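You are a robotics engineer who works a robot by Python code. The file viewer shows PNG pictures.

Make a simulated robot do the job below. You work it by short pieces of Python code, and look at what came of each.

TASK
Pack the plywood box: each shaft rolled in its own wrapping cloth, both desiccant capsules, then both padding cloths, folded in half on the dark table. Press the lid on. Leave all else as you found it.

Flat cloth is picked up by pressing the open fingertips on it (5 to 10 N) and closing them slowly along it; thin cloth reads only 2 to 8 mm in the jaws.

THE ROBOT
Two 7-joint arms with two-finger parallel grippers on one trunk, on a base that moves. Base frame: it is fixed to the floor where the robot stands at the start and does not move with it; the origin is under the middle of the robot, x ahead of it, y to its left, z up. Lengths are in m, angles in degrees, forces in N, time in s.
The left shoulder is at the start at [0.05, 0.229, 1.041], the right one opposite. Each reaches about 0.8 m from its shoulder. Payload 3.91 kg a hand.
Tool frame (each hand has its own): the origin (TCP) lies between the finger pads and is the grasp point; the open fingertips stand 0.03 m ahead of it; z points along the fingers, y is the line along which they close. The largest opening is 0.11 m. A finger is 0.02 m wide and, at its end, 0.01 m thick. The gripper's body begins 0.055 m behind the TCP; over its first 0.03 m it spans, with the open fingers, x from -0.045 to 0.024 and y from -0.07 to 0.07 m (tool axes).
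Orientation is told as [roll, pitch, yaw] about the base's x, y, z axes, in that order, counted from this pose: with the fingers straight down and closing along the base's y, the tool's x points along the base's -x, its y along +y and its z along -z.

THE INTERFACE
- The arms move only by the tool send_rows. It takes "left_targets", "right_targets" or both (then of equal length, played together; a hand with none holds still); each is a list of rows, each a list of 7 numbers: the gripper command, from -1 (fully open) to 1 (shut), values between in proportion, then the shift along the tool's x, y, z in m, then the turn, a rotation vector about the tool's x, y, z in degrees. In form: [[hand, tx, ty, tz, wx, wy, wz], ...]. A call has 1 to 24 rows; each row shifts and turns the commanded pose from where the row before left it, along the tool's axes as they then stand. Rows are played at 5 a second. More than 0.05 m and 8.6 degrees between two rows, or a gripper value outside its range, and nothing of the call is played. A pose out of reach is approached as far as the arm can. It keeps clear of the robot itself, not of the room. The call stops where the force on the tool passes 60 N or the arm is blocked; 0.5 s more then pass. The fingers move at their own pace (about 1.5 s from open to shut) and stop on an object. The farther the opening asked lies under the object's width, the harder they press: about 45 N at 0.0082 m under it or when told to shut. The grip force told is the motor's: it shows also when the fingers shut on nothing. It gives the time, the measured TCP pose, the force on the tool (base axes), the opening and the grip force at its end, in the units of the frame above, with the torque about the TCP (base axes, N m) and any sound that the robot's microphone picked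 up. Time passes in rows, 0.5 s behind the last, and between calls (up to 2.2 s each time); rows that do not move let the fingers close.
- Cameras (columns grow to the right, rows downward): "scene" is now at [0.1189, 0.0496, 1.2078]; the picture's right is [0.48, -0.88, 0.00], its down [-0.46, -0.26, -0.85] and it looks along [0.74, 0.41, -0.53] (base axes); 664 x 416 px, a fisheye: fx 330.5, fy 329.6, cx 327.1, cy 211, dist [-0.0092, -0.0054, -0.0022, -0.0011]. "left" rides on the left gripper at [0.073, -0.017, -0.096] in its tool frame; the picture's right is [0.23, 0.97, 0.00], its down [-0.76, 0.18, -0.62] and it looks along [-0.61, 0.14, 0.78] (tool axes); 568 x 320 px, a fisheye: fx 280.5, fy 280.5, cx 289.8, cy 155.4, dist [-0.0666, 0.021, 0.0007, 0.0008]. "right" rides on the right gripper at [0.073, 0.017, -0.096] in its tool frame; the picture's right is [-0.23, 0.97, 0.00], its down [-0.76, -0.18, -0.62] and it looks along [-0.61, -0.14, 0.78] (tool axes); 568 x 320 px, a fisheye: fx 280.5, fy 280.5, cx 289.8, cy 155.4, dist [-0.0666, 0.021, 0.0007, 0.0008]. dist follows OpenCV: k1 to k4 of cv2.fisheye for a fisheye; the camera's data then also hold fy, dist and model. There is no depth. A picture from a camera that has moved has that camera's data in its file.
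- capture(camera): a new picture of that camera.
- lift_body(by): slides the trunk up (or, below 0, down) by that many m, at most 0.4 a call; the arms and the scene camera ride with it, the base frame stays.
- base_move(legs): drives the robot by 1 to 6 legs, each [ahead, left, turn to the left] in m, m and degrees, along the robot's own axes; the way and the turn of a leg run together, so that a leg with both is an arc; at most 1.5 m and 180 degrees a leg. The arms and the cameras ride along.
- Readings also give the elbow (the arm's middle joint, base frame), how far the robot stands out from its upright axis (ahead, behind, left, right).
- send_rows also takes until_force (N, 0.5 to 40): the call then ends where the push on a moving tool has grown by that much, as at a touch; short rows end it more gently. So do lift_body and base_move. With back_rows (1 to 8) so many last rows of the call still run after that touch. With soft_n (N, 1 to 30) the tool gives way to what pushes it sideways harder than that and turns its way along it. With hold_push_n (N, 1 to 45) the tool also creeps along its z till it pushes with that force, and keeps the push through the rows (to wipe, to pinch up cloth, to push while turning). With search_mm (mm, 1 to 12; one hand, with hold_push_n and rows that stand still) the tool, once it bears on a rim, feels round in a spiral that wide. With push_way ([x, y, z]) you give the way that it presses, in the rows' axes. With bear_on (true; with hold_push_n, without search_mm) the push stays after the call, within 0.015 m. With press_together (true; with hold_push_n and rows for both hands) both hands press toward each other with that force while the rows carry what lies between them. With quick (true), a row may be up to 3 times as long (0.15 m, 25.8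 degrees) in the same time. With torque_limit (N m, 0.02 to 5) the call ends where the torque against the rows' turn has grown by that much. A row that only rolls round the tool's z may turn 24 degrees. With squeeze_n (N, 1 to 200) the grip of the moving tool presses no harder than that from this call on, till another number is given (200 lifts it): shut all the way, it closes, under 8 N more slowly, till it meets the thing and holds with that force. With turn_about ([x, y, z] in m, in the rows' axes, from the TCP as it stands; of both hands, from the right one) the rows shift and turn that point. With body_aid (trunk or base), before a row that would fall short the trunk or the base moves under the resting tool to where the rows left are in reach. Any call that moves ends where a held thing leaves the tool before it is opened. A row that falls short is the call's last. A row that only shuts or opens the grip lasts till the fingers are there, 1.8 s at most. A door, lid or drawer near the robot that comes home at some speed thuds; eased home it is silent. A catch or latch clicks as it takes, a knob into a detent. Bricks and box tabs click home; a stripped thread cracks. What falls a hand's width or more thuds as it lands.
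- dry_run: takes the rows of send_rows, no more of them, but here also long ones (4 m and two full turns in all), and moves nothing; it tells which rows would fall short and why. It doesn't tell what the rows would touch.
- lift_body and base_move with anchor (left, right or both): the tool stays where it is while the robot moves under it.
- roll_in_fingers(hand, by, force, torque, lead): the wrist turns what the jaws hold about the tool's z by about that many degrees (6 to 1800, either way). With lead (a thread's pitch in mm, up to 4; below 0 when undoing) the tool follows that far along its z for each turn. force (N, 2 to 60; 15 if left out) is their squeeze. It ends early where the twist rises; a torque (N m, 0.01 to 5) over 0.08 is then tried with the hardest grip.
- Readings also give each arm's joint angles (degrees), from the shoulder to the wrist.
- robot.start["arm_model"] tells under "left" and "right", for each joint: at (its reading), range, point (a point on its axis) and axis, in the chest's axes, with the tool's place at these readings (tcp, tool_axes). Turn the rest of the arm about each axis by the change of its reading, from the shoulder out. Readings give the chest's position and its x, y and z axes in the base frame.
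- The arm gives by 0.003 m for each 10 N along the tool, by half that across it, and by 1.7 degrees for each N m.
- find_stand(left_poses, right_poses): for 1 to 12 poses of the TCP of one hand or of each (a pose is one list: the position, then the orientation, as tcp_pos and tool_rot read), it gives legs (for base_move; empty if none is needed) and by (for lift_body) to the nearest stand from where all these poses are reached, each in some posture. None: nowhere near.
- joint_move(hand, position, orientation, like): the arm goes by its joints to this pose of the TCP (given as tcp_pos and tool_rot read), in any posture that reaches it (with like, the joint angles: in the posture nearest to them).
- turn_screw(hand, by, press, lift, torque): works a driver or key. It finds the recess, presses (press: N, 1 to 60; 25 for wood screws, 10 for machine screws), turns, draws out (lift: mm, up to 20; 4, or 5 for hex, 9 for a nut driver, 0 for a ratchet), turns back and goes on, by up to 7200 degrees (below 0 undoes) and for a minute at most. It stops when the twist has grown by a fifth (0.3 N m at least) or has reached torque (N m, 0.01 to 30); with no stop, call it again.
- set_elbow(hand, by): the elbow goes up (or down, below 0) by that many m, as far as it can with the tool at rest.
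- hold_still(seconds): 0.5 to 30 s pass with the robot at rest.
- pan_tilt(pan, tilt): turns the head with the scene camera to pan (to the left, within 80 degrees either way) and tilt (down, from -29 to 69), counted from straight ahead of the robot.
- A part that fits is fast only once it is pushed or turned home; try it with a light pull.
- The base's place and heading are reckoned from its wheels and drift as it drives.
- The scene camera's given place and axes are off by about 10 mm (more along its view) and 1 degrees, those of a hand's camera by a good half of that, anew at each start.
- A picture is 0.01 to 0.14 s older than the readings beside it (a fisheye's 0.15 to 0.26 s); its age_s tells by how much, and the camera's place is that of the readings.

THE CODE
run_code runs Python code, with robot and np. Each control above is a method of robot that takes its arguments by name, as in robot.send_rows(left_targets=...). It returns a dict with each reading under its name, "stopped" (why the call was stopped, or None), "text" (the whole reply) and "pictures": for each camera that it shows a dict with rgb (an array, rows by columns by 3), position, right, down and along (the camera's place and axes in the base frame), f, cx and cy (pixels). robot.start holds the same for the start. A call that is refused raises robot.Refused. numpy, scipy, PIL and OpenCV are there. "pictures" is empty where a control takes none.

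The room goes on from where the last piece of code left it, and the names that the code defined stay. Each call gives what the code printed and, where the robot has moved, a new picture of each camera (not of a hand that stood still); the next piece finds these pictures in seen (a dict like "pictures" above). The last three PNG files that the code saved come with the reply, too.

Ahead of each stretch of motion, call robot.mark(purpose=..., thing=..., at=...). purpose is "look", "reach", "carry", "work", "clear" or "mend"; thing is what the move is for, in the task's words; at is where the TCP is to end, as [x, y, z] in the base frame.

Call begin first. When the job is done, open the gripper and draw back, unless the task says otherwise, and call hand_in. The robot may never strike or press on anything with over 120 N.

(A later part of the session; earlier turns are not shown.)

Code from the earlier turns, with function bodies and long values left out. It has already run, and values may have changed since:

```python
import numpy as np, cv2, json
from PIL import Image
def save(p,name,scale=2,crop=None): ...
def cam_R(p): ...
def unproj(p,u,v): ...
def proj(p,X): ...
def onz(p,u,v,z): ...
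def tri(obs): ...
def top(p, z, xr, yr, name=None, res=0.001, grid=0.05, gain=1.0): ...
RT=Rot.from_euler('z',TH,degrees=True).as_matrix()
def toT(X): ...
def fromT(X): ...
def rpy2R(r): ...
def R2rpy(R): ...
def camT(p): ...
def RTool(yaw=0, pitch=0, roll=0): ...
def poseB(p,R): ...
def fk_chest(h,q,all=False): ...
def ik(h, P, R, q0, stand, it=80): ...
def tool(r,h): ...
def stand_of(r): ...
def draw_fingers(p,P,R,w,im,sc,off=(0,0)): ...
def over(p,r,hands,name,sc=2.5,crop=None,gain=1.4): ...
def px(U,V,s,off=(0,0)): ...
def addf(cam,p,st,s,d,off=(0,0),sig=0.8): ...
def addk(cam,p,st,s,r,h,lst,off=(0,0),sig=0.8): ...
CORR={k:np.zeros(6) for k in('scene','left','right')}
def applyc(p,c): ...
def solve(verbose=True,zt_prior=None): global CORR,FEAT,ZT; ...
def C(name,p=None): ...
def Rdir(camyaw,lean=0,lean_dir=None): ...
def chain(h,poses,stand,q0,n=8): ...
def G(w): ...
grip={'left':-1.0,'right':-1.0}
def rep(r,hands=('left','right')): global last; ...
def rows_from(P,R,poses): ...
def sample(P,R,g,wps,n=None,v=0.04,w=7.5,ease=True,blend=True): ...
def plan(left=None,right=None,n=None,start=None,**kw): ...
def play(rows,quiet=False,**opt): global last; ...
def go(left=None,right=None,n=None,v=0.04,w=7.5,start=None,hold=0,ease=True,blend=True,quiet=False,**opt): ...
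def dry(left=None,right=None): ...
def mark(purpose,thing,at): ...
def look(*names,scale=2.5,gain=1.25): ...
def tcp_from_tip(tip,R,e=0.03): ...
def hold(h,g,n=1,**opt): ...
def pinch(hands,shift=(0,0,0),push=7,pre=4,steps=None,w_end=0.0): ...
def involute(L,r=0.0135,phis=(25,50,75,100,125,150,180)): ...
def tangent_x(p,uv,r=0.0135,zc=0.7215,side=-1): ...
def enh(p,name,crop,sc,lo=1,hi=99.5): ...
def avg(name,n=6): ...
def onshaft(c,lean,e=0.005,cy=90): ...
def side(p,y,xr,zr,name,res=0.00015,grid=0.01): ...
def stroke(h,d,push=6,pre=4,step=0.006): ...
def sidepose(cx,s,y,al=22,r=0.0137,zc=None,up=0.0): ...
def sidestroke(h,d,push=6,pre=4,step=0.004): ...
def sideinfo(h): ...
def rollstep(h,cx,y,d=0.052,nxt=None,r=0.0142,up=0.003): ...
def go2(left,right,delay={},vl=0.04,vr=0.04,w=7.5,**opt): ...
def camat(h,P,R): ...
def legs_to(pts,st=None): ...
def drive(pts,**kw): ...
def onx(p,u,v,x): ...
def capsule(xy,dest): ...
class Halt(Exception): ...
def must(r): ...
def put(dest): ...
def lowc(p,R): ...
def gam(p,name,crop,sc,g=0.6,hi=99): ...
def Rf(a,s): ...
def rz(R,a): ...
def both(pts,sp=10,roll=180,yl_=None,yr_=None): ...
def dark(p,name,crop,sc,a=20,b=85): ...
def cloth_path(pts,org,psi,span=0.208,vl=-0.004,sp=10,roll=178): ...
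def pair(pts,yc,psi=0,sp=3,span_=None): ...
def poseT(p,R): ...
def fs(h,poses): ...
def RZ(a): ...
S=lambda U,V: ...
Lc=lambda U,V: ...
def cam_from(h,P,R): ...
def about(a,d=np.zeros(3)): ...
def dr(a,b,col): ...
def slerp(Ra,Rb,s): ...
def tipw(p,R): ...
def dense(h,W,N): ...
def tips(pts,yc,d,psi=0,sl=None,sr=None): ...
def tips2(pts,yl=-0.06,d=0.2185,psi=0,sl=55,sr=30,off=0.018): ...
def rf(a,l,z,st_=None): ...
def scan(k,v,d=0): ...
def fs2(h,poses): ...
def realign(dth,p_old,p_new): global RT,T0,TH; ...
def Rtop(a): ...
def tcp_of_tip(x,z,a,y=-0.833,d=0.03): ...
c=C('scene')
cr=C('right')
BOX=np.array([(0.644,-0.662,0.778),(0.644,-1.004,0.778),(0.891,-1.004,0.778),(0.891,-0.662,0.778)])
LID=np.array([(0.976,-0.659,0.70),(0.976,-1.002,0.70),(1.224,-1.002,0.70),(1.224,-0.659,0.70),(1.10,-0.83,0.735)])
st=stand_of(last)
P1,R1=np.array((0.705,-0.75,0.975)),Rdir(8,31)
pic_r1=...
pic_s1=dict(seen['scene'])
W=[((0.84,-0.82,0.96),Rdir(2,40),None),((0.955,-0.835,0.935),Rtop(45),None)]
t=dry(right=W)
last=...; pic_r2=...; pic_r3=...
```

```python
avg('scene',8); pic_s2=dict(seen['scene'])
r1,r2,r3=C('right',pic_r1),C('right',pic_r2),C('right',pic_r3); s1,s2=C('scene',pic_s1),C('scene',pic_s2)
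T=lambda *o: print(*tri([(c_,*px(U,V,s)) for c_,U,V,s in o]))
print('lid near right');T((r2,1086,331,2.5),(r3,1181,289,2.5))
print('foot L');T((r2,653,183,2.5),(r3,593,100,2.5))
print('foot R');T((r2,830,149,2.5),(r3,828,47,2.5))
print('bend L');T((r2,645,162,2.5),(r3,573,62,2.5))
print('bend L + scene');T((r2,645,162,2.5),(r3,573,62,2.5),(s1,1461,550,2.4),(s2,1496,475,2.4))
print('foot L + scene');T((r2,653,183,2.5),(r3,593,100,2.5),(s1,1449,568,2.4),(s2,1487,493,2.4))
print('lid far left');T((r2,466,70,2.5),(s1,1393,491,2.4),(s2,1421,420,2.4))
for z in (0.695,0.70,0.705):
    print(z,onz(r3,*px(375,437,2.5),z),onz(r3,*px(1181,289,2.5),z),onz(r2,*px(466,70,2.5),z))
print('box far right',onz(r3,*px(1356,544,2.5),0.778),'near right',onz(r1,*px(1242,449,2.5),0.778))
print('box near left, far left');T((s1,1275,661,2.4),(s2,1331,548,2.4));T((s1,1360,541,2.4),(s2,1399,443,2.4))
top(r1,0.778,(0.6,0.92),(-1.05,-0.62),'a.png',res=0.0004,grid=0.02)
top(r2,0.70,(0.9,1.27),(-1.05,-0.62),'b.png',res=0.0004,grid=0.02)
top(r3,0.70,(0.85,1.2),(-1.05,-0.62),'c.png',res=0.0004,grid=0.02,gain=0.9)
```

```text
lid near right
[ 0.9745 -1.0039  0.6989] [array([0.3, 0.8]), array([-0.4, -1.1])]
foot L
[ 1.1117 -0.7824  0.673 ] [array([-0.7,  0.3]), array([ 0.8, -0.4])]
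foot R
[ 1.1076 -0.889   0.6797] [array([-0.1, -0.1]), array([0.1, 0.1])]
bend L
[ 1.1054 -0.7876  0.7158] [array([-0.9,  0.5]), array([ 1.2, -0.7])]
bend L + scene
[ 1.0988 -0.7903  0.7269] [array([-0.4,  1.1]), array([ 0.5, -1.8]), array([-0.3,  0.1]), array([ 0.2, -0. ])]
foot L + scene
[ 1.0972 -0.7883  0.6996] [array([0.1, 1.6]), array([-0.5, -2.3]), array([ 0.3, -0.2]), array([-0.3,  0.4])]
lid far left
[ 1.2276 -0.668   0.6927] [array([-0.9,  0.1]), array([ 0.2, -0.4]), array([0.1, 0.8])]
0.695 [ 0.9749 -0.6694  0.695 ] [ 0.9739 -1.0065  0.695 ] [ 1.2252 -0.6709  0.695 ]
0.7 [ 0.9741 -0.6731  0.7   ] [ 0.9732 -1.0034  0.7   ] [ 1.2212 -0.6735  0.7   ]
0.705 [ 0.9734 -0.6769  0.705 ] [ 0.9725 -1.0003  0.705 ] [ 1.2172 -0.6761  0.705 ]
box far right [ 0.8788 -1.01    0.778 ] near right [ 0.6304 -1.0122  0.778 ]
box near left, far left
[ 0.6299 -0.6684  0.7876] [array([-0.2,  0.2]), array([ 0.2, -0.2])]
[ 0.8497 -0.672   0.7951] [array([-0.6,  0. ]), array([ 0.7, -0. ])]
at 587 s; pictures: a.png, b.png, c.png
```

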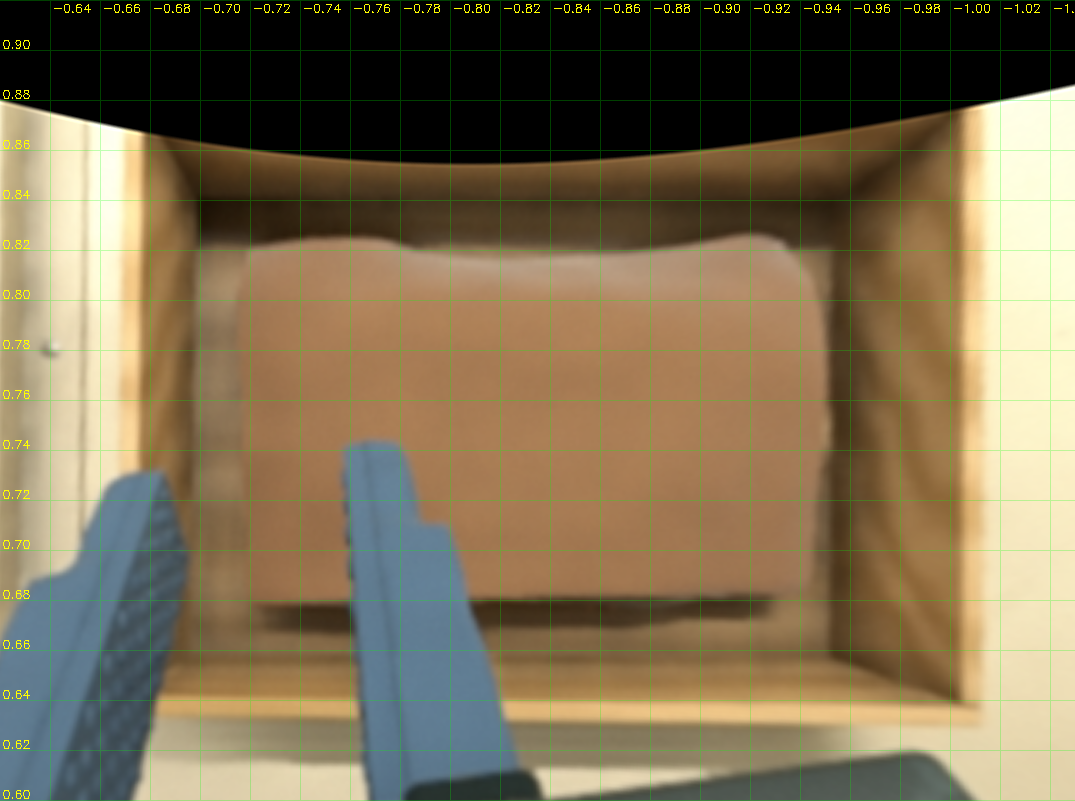

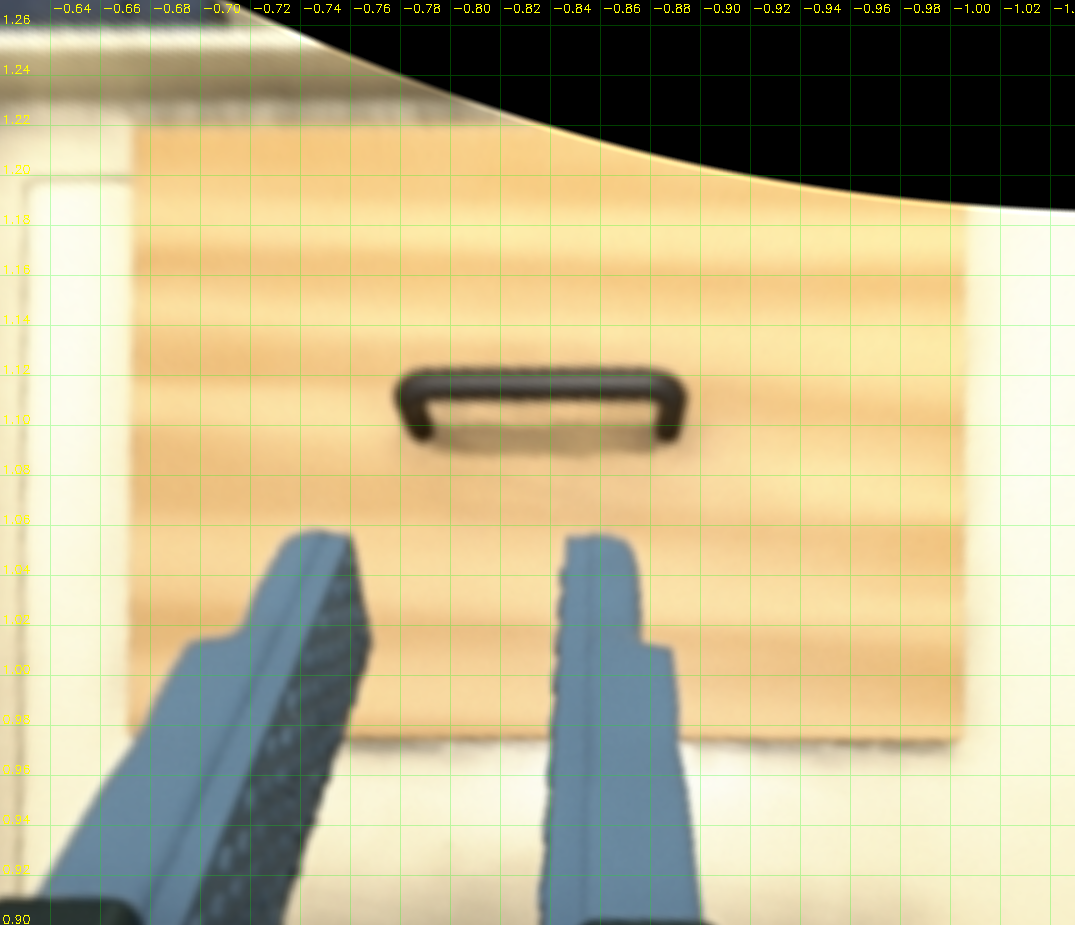

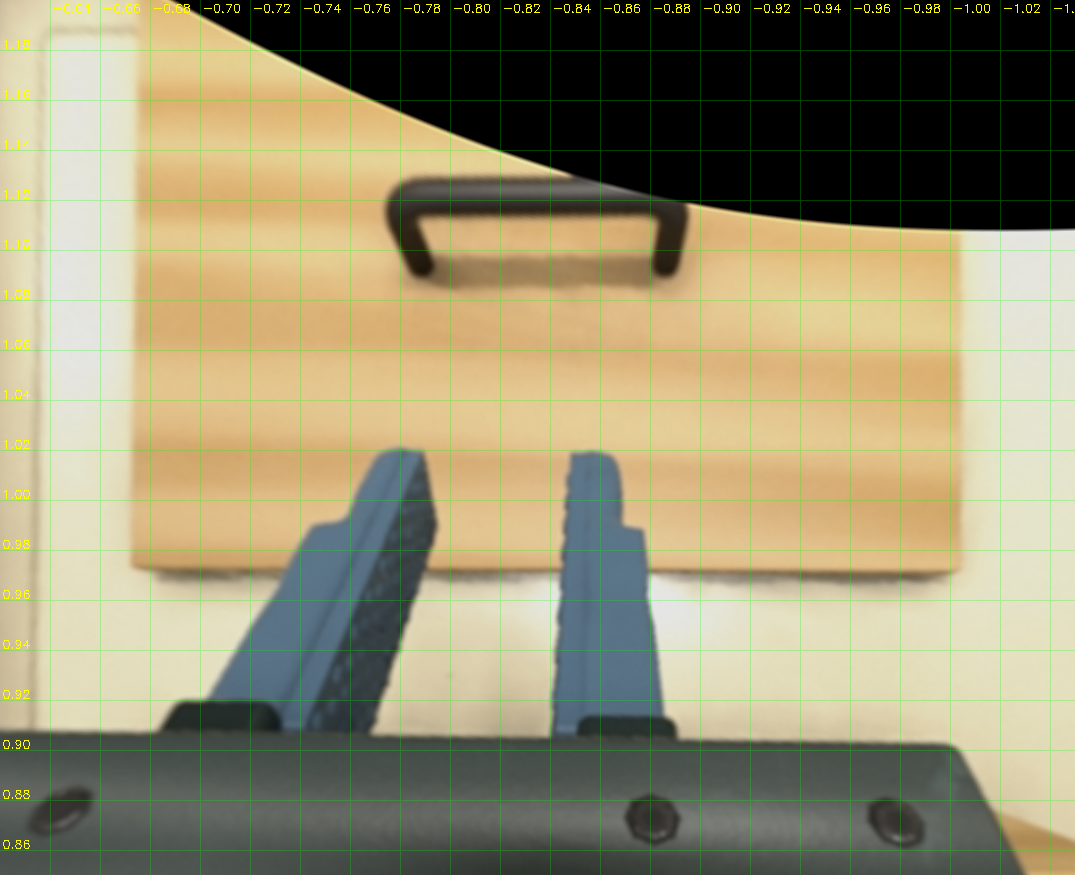

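```python
yl=-0.838
Wa=[(tcp_of_tip(1.04,0.716,43,yl),Rtop(43),None)]
Wb=[(tcp_of_tip(1.04,0.692,43,yl),Rtop(43),None)]
Wc=[(tcp_of_tip(0.972,0.695,21,yl),Rtop(21),None)]
t=dry(right=Wa+Wb+Wc)
if 'every row' in t:
    mark('reach','lid',Wb[0][0])
    last=go(right=Wa,v=0.03)
    last=go(right=Wb,n=5,ease=False,until_force=4)
    print(last['stopped']); P,R=tool(last,'right'); print(P+0.03*R[:,2])
    look('right')
```

```text
DRY: every row is in reach
right P [ 1.0193 -0.8378  0.7375] z [ 0.68  0.   -0.73] x [0.73 0.   0.68] F [ 0.1 -0.  -0.2] w 0.0295 gf 0.1 q [100, 92, -118, 30, -90, 40, 21] el [ 0.6  -0.89  0.92]
  > right joints allow a turn about the tool's z of: [150.0, -190.0]
STOPPED: stopped in row 5 (right hand): the force on the tool changed by as much as was asked; the commanded pose now lies on the row's line, as far along as the tool got
right P [ 1.0204 -0.838   0.7255] z [ 0.68  0.   -0.73] x [ 0.73 -0.    0.68] F [-0.6 -0.3  1.5] w 0.0295 gf 0.0 q [97, 91, -122, 29, -82, 36, 21] el [ 0.6  -0.89  0.92]
  > right joints allow a turn about the tool's z of: [150.0, -190.0]
  > stopped in row 5 (right hand): the force on the tool changed by as much as was asked; the commanded pose now lies on the row's line, as far along as the tool got
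stopped in row 5 (right hand): the force on the tool changed by as much as was asked; the commanded pose now lies on the row's line, as far along as the tool got
[ 1.041  -0.8379  0.7036]
at 590 s; pictures: scene, right, right.png
```

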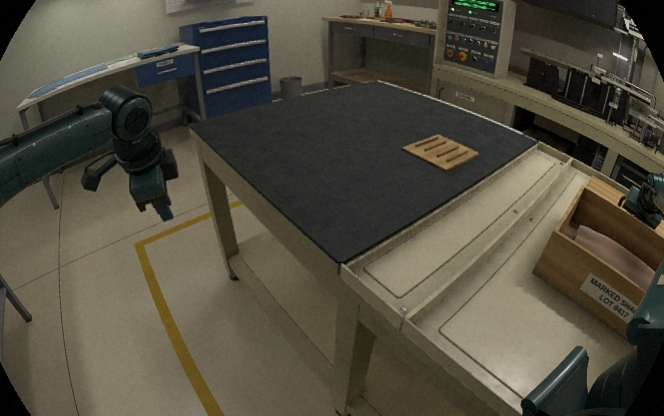

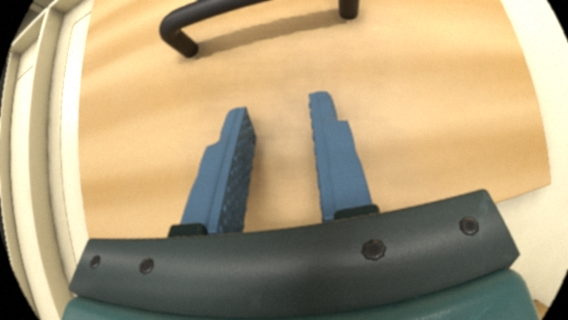

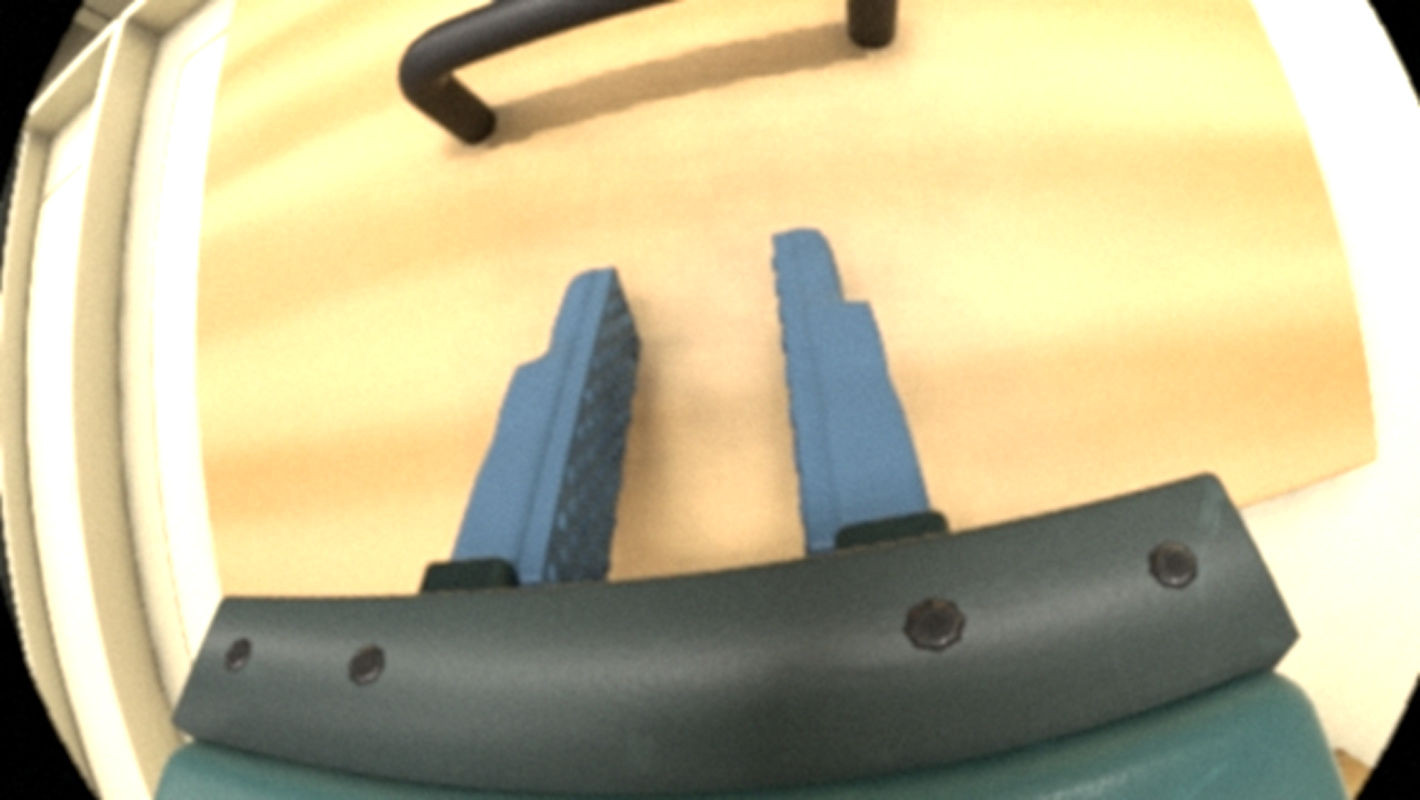

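```python
P,R=tool(last,'right'); off=np.array([-0.01,0,0.03]); cp=P+R@off; print(cp)
N=11; poses=[(P,R,grip['right'])]*2
for i in range(1,N+1):
    s=0.5-0.5*np.cos(np.pi*i/N); Ri=Rtop(43-20*s); poses.append((cp+np.array([-0.066*s,0,0])-Ri@off,Ri,grip['right']))
rows=rows_from(P,R,poses)
mark('work','lid (draw it within reach)',poses[-1][0])
a=np.radians(40)
last=play({'right':rows},hold_push_n=14,push_way=[float(-np.sin(a)),0,float(np.cos(a))])
P,R=tool(last,'right'); print(P+R@off)
avg('right',6); r4=C('right'); pic_r4=dict(seen['right'])
top(r4,0.696,(0.85,1.12),(-1.05,-0.62),'c.png',res=0.0004,grid=0.02,gain=0.9)
look('right')
```

```text
[ 1.0337 -0.8379  0.6968]
right P [ 0.966  -0.8369  0.7277] z [ 0.4   0.   -0.91] x [0.91 0.   0.4 ] F [ 4.2 -0.3 11.8] w 0.0295 gf 0.4 q [101, 94, -108, 32, -91, 63, 17] el [ 0.6  -0.9   0.92]
  > right joints allow a turn about the tool's z of: [150.0, -190.0]
[ 0.969  -0.8369  0.6962]
at 593 s; pictures: scene, right, c.png, right.png
```

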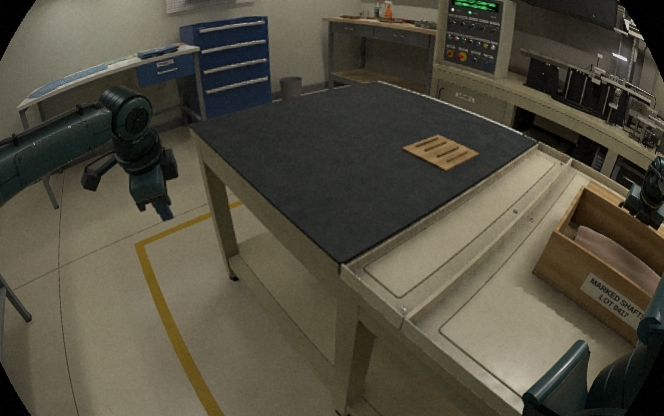

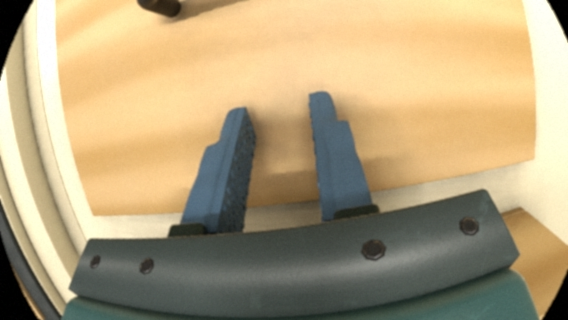

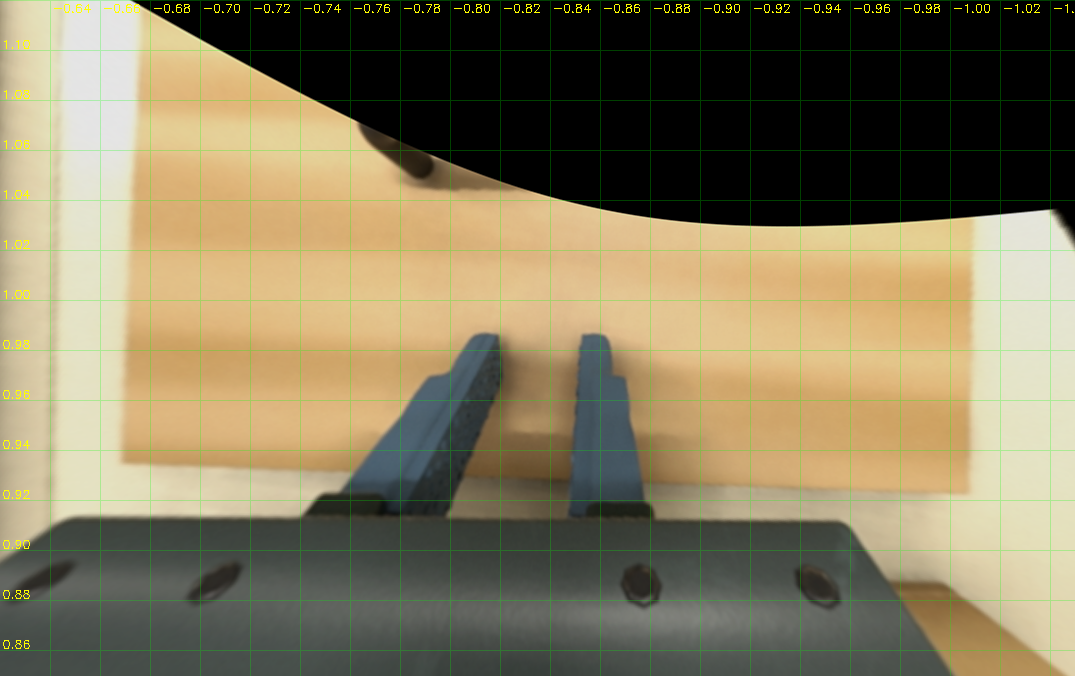

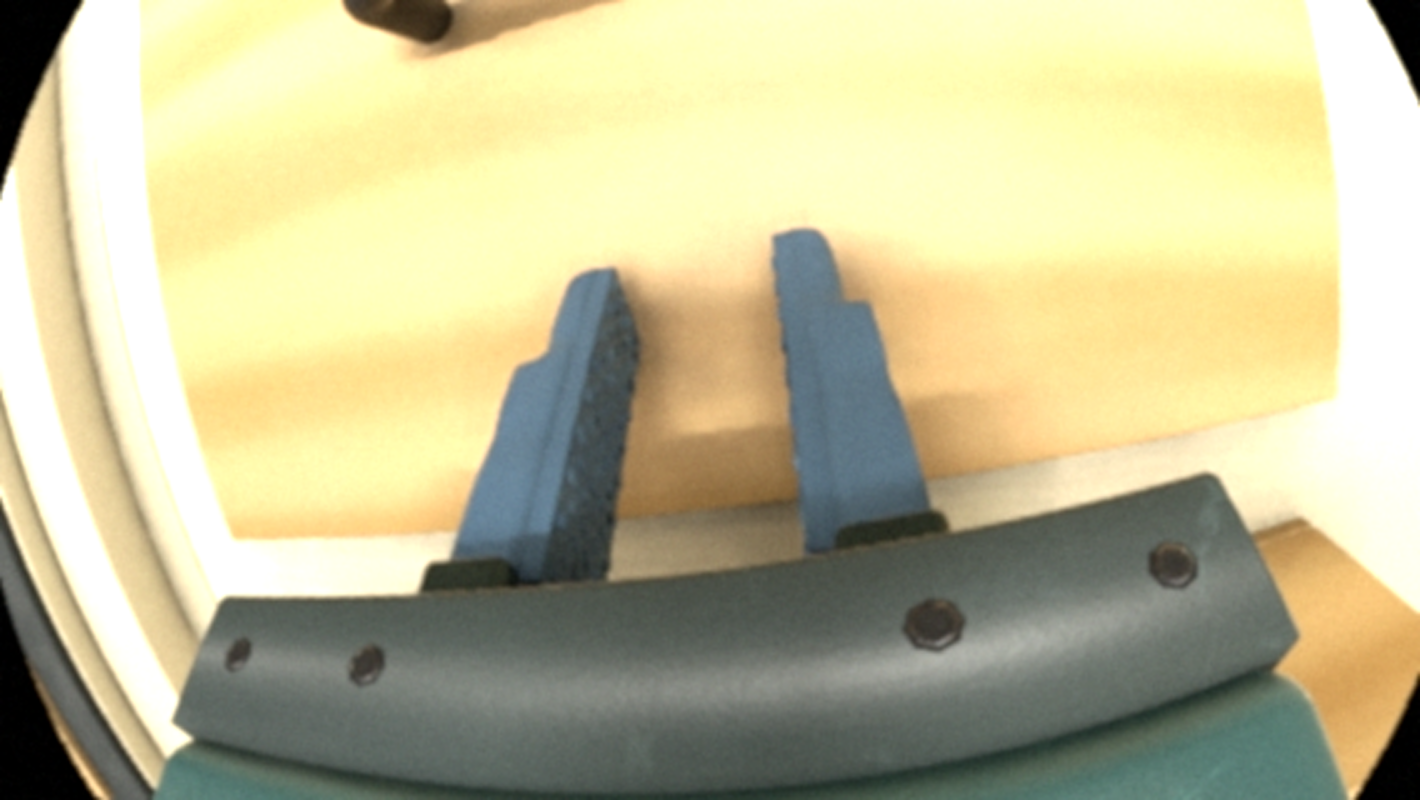

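```python
psi=-2.1
bar=np.array([1.0525,-0.840,0.731]); Rg=RZ(psi)@Rf(52,0)
P,R=tool(last,'right')
W=[(P+[0.006,0,0.028],Rtop(28),None),((0.998,-0.839,0.785),slerp(Rtop(40),Rg,0.5),G(0.027)),(bar-0.048*Rg[:,2]+[0,0,0.002],Rg,G(0.027))]
HP=np.array([(x,y,z) for x in(-0.045,0.024) for y in(-0.07,0.07) for z in(-0.055,-0.085)]+[(x,y,0.03) for x in(-.01,.01) for y in(-.025,.025)]+[(0.04*np.cos(a),0.04*np.sin(a),z) for a in np.arange(0,6.28,0.5) for z in(-0.1,-0.14,-0.19)])
def clr(P,R):
    X=P+HP@R.T
    dw=np.hypot(np.maximum(X[:,0]-0.881,0),np.maximum(X[:,2]-0.783,0)).min()
    db=np.hypot(X[:,0]-bar[0],X[:,2]-bar[2]).min()-0.006
    return round(dw,3),round(X[:,2].min()-0.697,3),round(db,3)
S=sample(P,R,grip['right'],W,n=None,v=0.03,w=8,ease=True,blend=True)
print([clr(p,r) for p,r,g in S])
print(clr(bar-0.015*Rg[:,2],Rg))
t=dry(right=W+[(bar-0.012*Rg[:,2],Rg,None),(bar-0.012*Rg[:,2]+[0,0,0.115],Rg,None)])
```

```text
[(np.float64(0.017), np.float64(0.011), np.float64(0.058)), (np.float64(0.024), np.float64(0.026), np.float64(0.049)), (np.float64(0.021), np.float64(0.032), np.float64(0.043)), (np.float64(0.016), np.float64(0.035), np.float64(0.04)), (np.float64(0.011), np.float64(0.039), np.float64(0.039)), (np.float64(0.007), np.float64(0.042), np.float64(0.04)), (np.float64(0.004), np.float64(0.046), np.float64(0.041)), (np.float64(0.001), np.float64(0.046), np.float64(0.039)), (np.float64(0.002), np.float64(0.043), np.float64(0.035)), (np.float64(0.005), np.float64(0.039), np.float64(0.032)), (np.float64(0.009), np.float64(0.035), np.float64(0.029)), (np.float64(0.014), np.float64(0.032), np.float64(0.026)), (np.float64(0.019), np.float64(0.029), np.float64(0.025)), (np.float64(0.022), np.float64(0.027), np.float64(0.024))]
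(np.float64(0.028), np.float64(0.005), np.float64(0.023))
DRY: every row is in reach
at 593 s; pictures: scene
```

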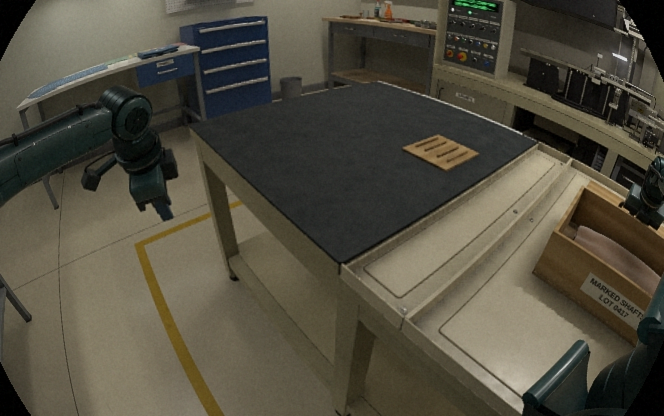

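```python
W=[(P+[0.016,0,0.032],Rtop(32),None),((1.019,-0.839,0.786),slerp(Rtop(46),Rg,0.45),G(0.027)),((1.021,-0.839,0.774),slerp(Rtop(48),Rg,0.85),G(0.027)),(bar-0.047*Rg[:,2]+[0,0,0.002],Rg,G(0.027))]
S=sample(P,R,grip['right'],W,n=None,v=0.03,w=8,ease=True,blend=True)
cs=np.array([clr(p,r) for p,r,g in S]); print(cs.T)
t=dry(right=W)
if 'every row' in t and cs[:,0].min()>0.015 and cs[:,2].min()>0.012:
    mark('reach','lid handle',bar-0.015*Rg[:,2])
    last=go(right=W,v=0.03,w=8)
    avg('right',6); r5=C('right'); pic_r5=dict(seen['right'])
    top(r5,0.696,(0.85,1.25),(-1.05,-0.62),'c.png',res=0.0004,grid=0.02,gain=0.9)
    look('right')
```

```text
[[0.016 0.026 0.024 0.02  0.018 0.019 0.021 0.021 0.02  0.021 0.022 0.023
  0.023 0.023]
 [0.01  0.029 0.036 0.039 0.042 0.046 0.049 0.048 0.045 0.042 0.039 0.035
  0.029 0.027]
 [0.055 0.04  0.033 0.03  0.029 0.027 0.026 0.024 0.021 0.019 0.017 0.017
  0.021 0.023]]
DRY: every row is in reach
right P [ 1.0144 -0.8392  0.7566] z [ 0.78 -0.03 -0.63] x [ 0.03  1.   -0.01] F [-0.5 -0.5 -0.4] w 0.0266 gf 0.1 q [91, 100, -103, 47, -115, 37, -46] el [ 0.59 -0.93  0.92]
  > right joints allow a turn about the tool's z of: [220.0, -130.0]
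at 596 s; pictures: scene, right, c.png, right.png
```

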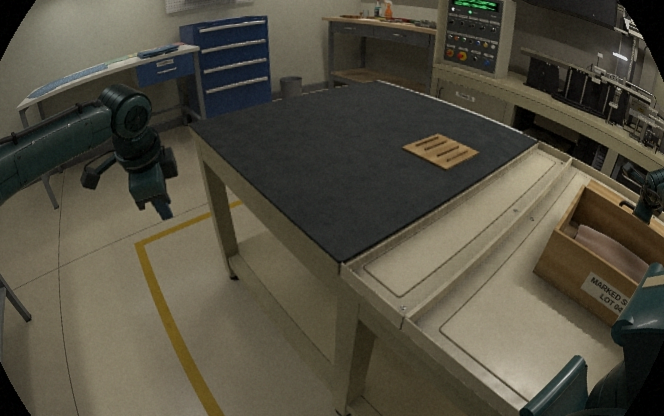

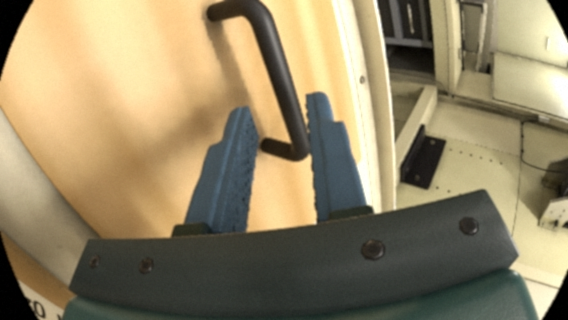

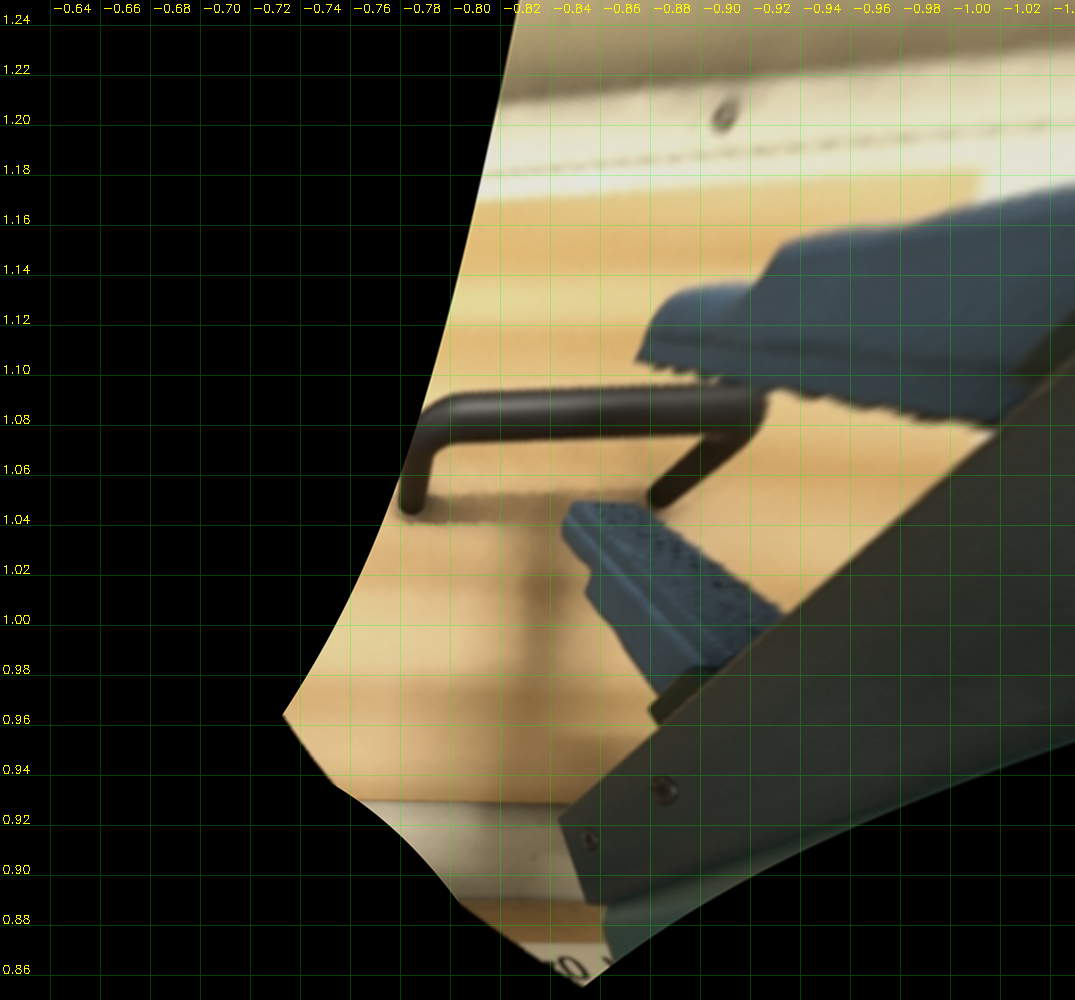

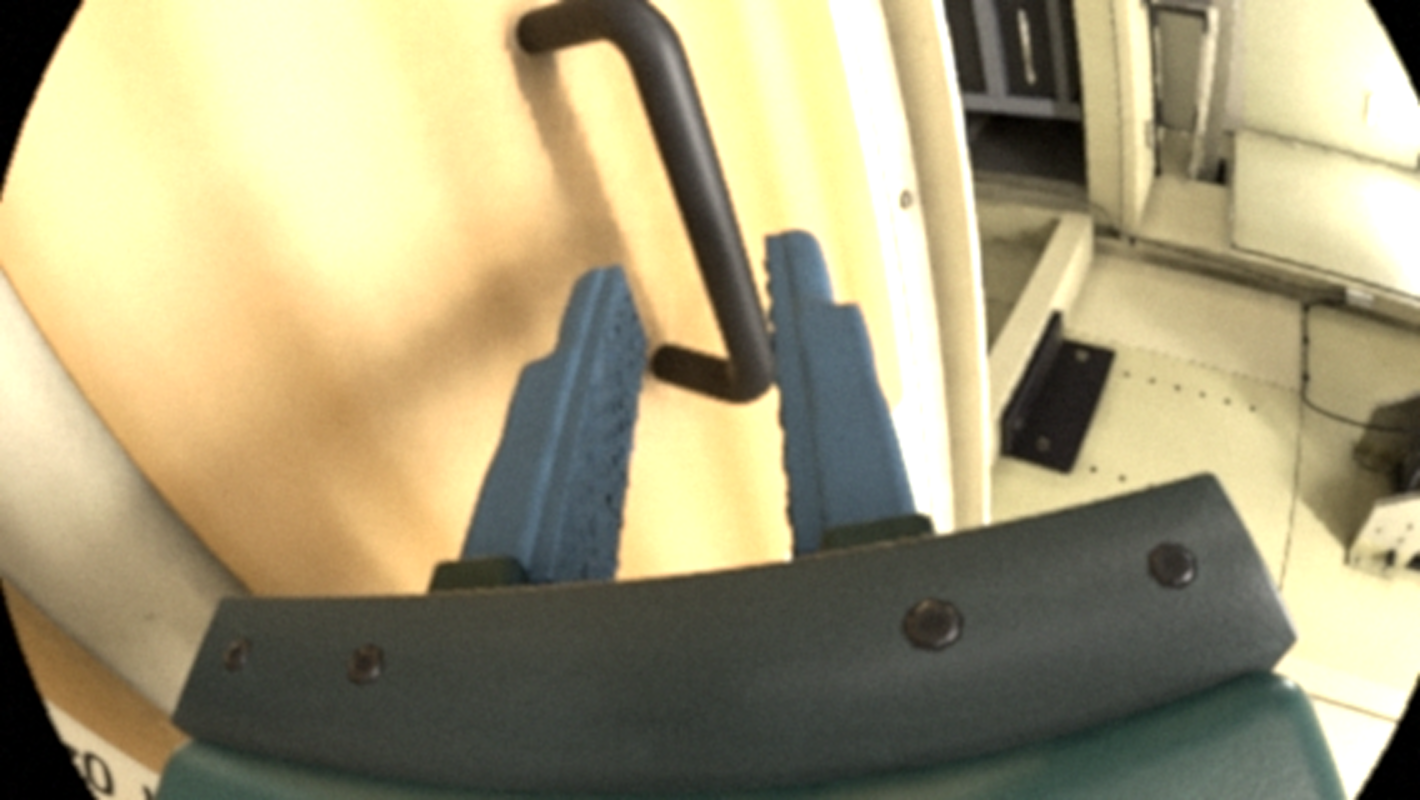

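```python
P,R=tool(last,'right'); print(r5['position'])
fL=onz(r5,*px(533,33,2.5),0.697); fR=onz(r5,*px(665,362,2.5),0.697); print(fL,fR,np.linalg.norm(fL-fR))
for U,V in [(668,95),(697,185),(720,255),(742,325)]:
    d=unproj(r5,*px(U,V,2.5)); n=np.cross(fR-fL,[0,0,1.]); t_=(fL-r5['position'])@n/(d@n); X=r5['position']+t_*d; print(X,R.T@(X-P))
print('tips',[proj(r5,P+R@[0.01,y,0.03])*2.5 for y in(-0.0133,0.0133)])
raw=camT(pic_r5); print(CORR['right'])
for cam in (r5,raw):
    print([onz(cam,*px(U,V,2.5),0.697).round(4) for U,V in [(830,5),(870,170),(903,398),(5,272),(130,460),(245,590)]])
```

```text
[ 0.9577 -0.7665  0.828 ]
[ 1.0481 -0.7842  0.697 ] [ 1.0514 -0.8833  0.697 ] 0.09920694267687064
[ 1.0487 -0.802   0.7319] [0.0384 0.0016 0.041 ]
[ 1.0494 -0.8227  0.7319] [0.0178 0.0023 0.0423]
[ 1.05   -0.8403  0.732 ] [0.0002 0.0032 0.0431]
[ 1.0506 -0.8602  0.732 ] [-0.0196  0.0039  0.0443]
tips [array([626.8093, 260.1097]), array([759.4327, 232.7382])]
[ 0.0026 -0.0016  0.0043 -0.0108  0.0138 -0.0035]
[array([ 1.1686, -0.8121,  0.697 ]), array([ 1.1753, -0.8824,  0.697 ]), array([ 1.1798, -1.0096,  0.697 ]), array([ 0.9304, -0.7645,  0.697 ]), array([ 0.9292, -0.807 ,  0.697 ]), array([ 0.9281, -0.8454,  0.697 ])]
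[array([ 1.1619, -0.8069,  0.697 ]), array([ 1.1668, -0.8756,  0.697 ]), array([ 1.1681, -0.9971,  0.697 ]), array([ 0.9248, -0.7602,  0.697 ]), array([ 0.9238, -0.8028,  0.697 ]), array([ 0.923, -0.841,  0.697])]
at 596 s; pictures: none, as the robot has not moved
```

```python
rr=robot.capture(camera='right'); print(rr['text'][:400]); print({k:v for k,v in rr['pictures']['right'].items() if k!='rgb'}); print({k:v for k,v in pic_r5.items() if k!='rgb'})
avg('right',6); r6=C('right'); pic_r6=dict(seen['right'])
print(np.abs(r6['rgb'].astype(float)-r5['rgb']).mean())
top(r6,0.696,(0.85,1.25),(-1.05,-0.62),'c.png',res=0.0004,grid=0.02,gain=0.9)
look('right')
```

```text
taken
{'position': array([0.9529, 0.475 , 0.829 ]), 'right': array([ 0.6342, -0.1454,  0.7594]), 'down': array([-0.4968, -0.8292,  0.2561]), 'along': array([ 0.5924, -0.5397, -0.5982]), 'f': 280.5, 'cx': 289.8, 'cy': 155.4, 'fy': 280.5, 'dist': array([-0.0666,  0.021 ,  0.0007,  0.0008]), 'model': 'fisheye', 'age_s': 0.237}
{'position': array([0.9529, 0.475 , 0.829 ]), 'right': array([ 0.6342, -0.1454,  0.7594]), 'down': array([-0.4968, -0.8292,  0.2561]), 'along': array([ 0.5924, -0.5397, -0.5982]), 'f': 280.5, 'cx': 289.8, 'cy': 155.4, 'fy': 280.5, 'dist': array([-0.0666,  0.021 ,  0.0007,  0.0008]), 'model': 'fisheye', 'age_s': 0.237}
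1.9046709947183098
at 596 s; pictures: c.png, right.png
```

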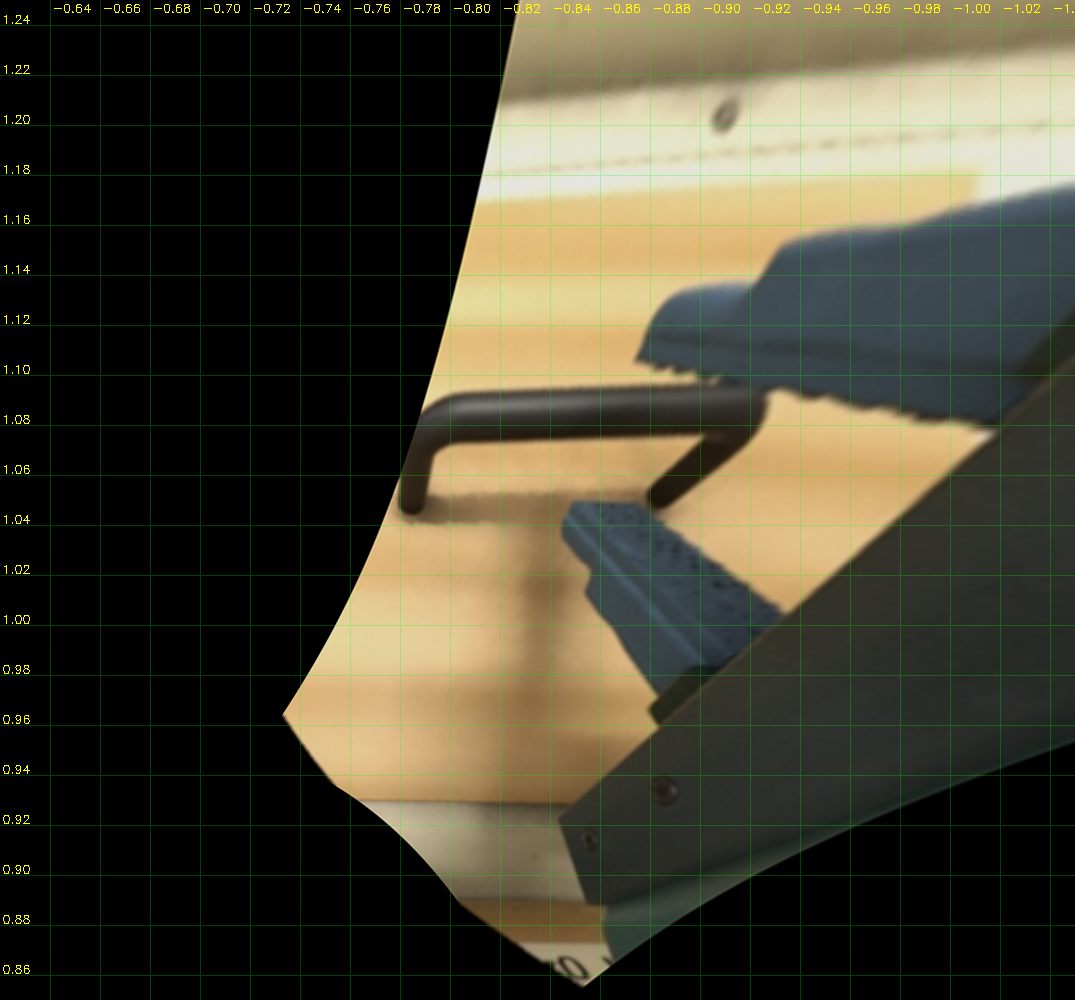

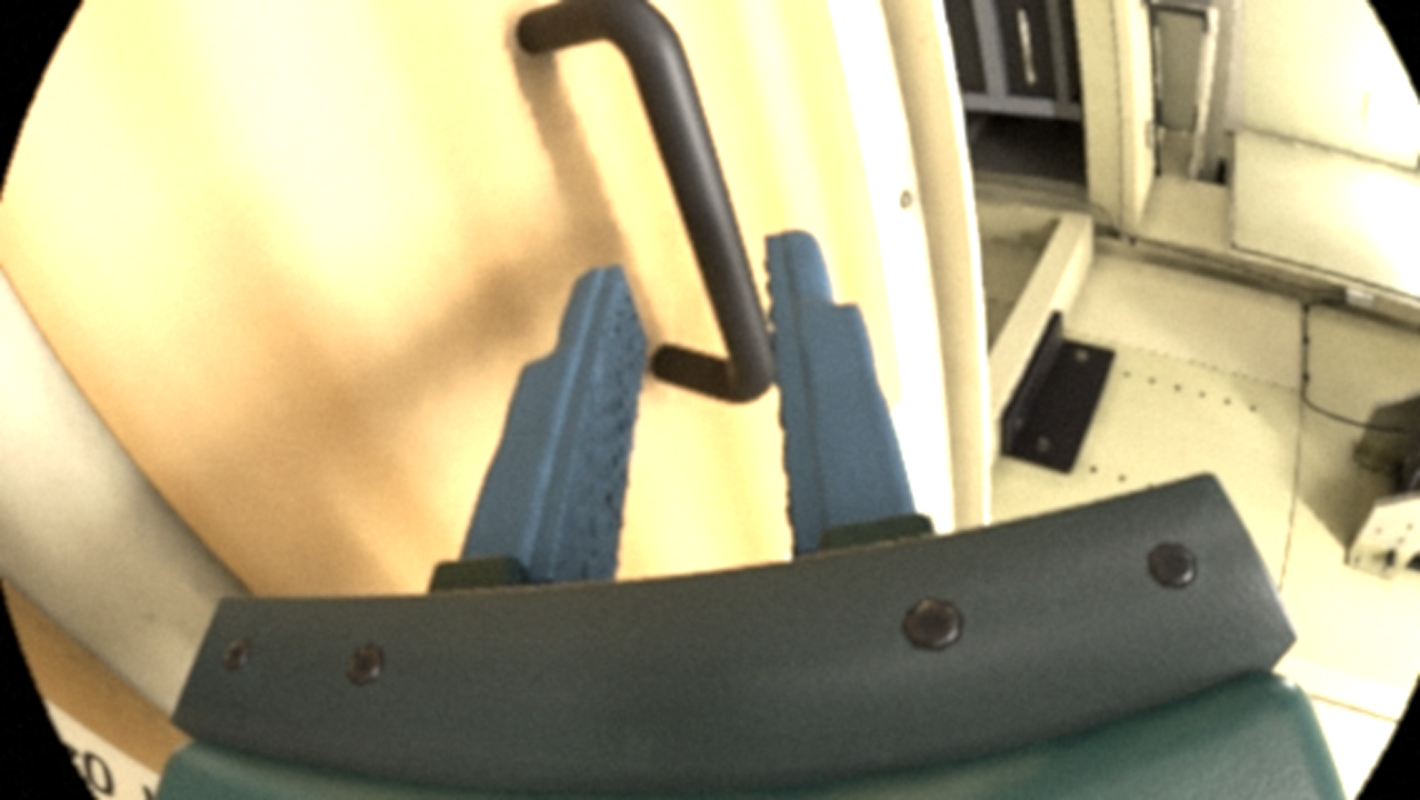

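```python
P,R=tool(last,'right')
Rg2=rz(R,-2); Pg=P+R@np.array([0.0055,0.003,0.029])
print(Rg2[:,0]@R[:,1])
W=[(Pg,Rg2,None)]
t=dry(right=W)
if 'every row' in t:
    last=go(right=W,n=5,until_force=6)
    if last['stopped'] is None:
        F0=RT.T@np.array(last['right_wrist_force'])
        last=hold('right',1.0,1)
look('right')
```

```text
-0.03489949670250089
DRY: every row is in reach
right P [ 1.0393 -0.8352  0.7406] z [ 0.78 -0.03 -0.63] x [ 0.02  1.   -0.02] F [ 0.2 -0.3 -0.3] w 0.0266 gf 0.1 q [87, 90, -114, 28, -89, 30, -62] el [ 0.6  -0.88  0.92]
  > right joints allow a turn about the tool's z of: [230.0, -110.0]
right P [ 1.0395 -0.8351  0.742 ] z [ 0.78 -0.03 -0.62] x [ 0.02  1.   -0.02] F [ 1.  -0.2  2.6] w 0.0115 gf 45.0 q [87, 90, -114, 28, -91, 29, -60] el [ 0.6  -0.88  0.92]
  > right joints allow a turn about the tool's z of: [230.0, -110.0]
at 599 s; pictures: scene, right, right.png
```

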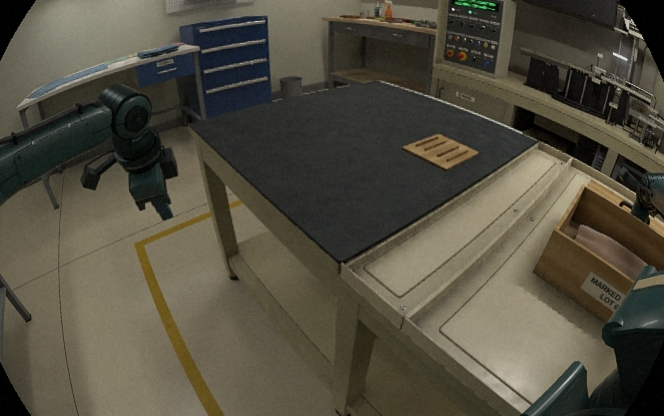

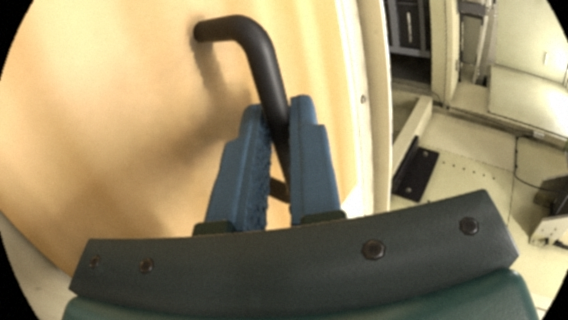

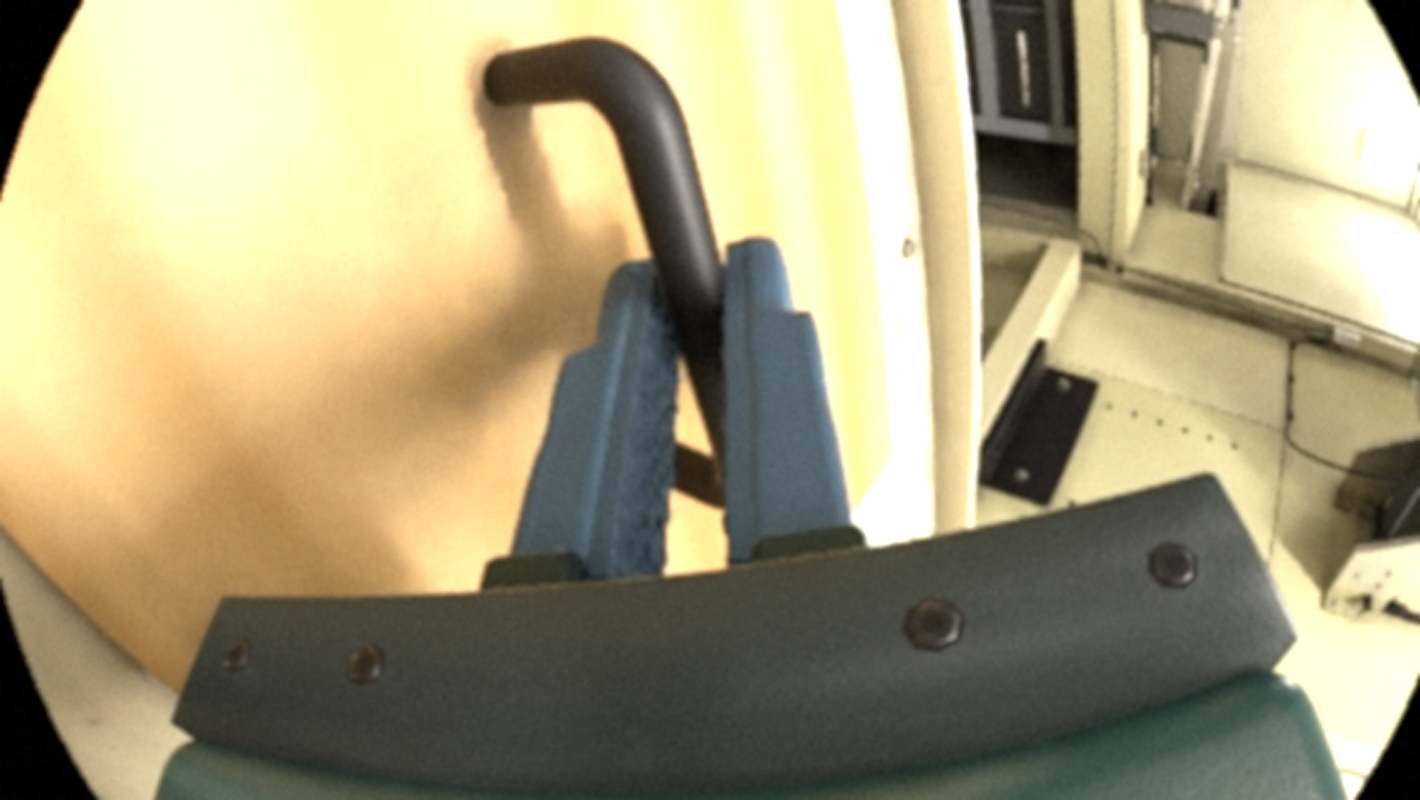

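```python
avg('right',6); pic_g0=dict(seen['right']); st_g0=last
mark('carry','lid onto the box',(0.745,-0.84,0.83))
last=rep(robot.lift_body(by=0.125))
print(last['right_torque'],last['right_wrist_force'],stand_of(last))
avg('right',6); pic_g1=dict(seen['right']); st_g1=last
look('right','scene')
```

```text
left P [ 0.1714 -0.2153  0.9142] z [ 0.12  0.31 -0.94] x [-0.97  0.25 -0.04] F [ 0.6  0.  -0.1] w 0.0194 gf 0.1 q [101, 9, -102, 62, 91, -72, -37] el [-0.11 -0.42  1.11]
right P [ 1.039  -0.8353  0.8644] z [ 0.78 -0.03 -0.63] x [ 0.02  1.   -0.03] F [ 0.6 -0.2 -6.6] w 0.0113 gf 44.9 q [92, 90, -120, 29, -90, 30, -60] el [ 0.6  -0.88  1.04]
[0.01, 0.07, 0.02] [0.6, -0.1, -6.6] (np.float64(0.06001338583990802), np.float64(-0.8258980338800795), 77.0, np.float64(1.0523999999999998))
at 601 s; pictures: scene, right, left, right.png, scene.png
```

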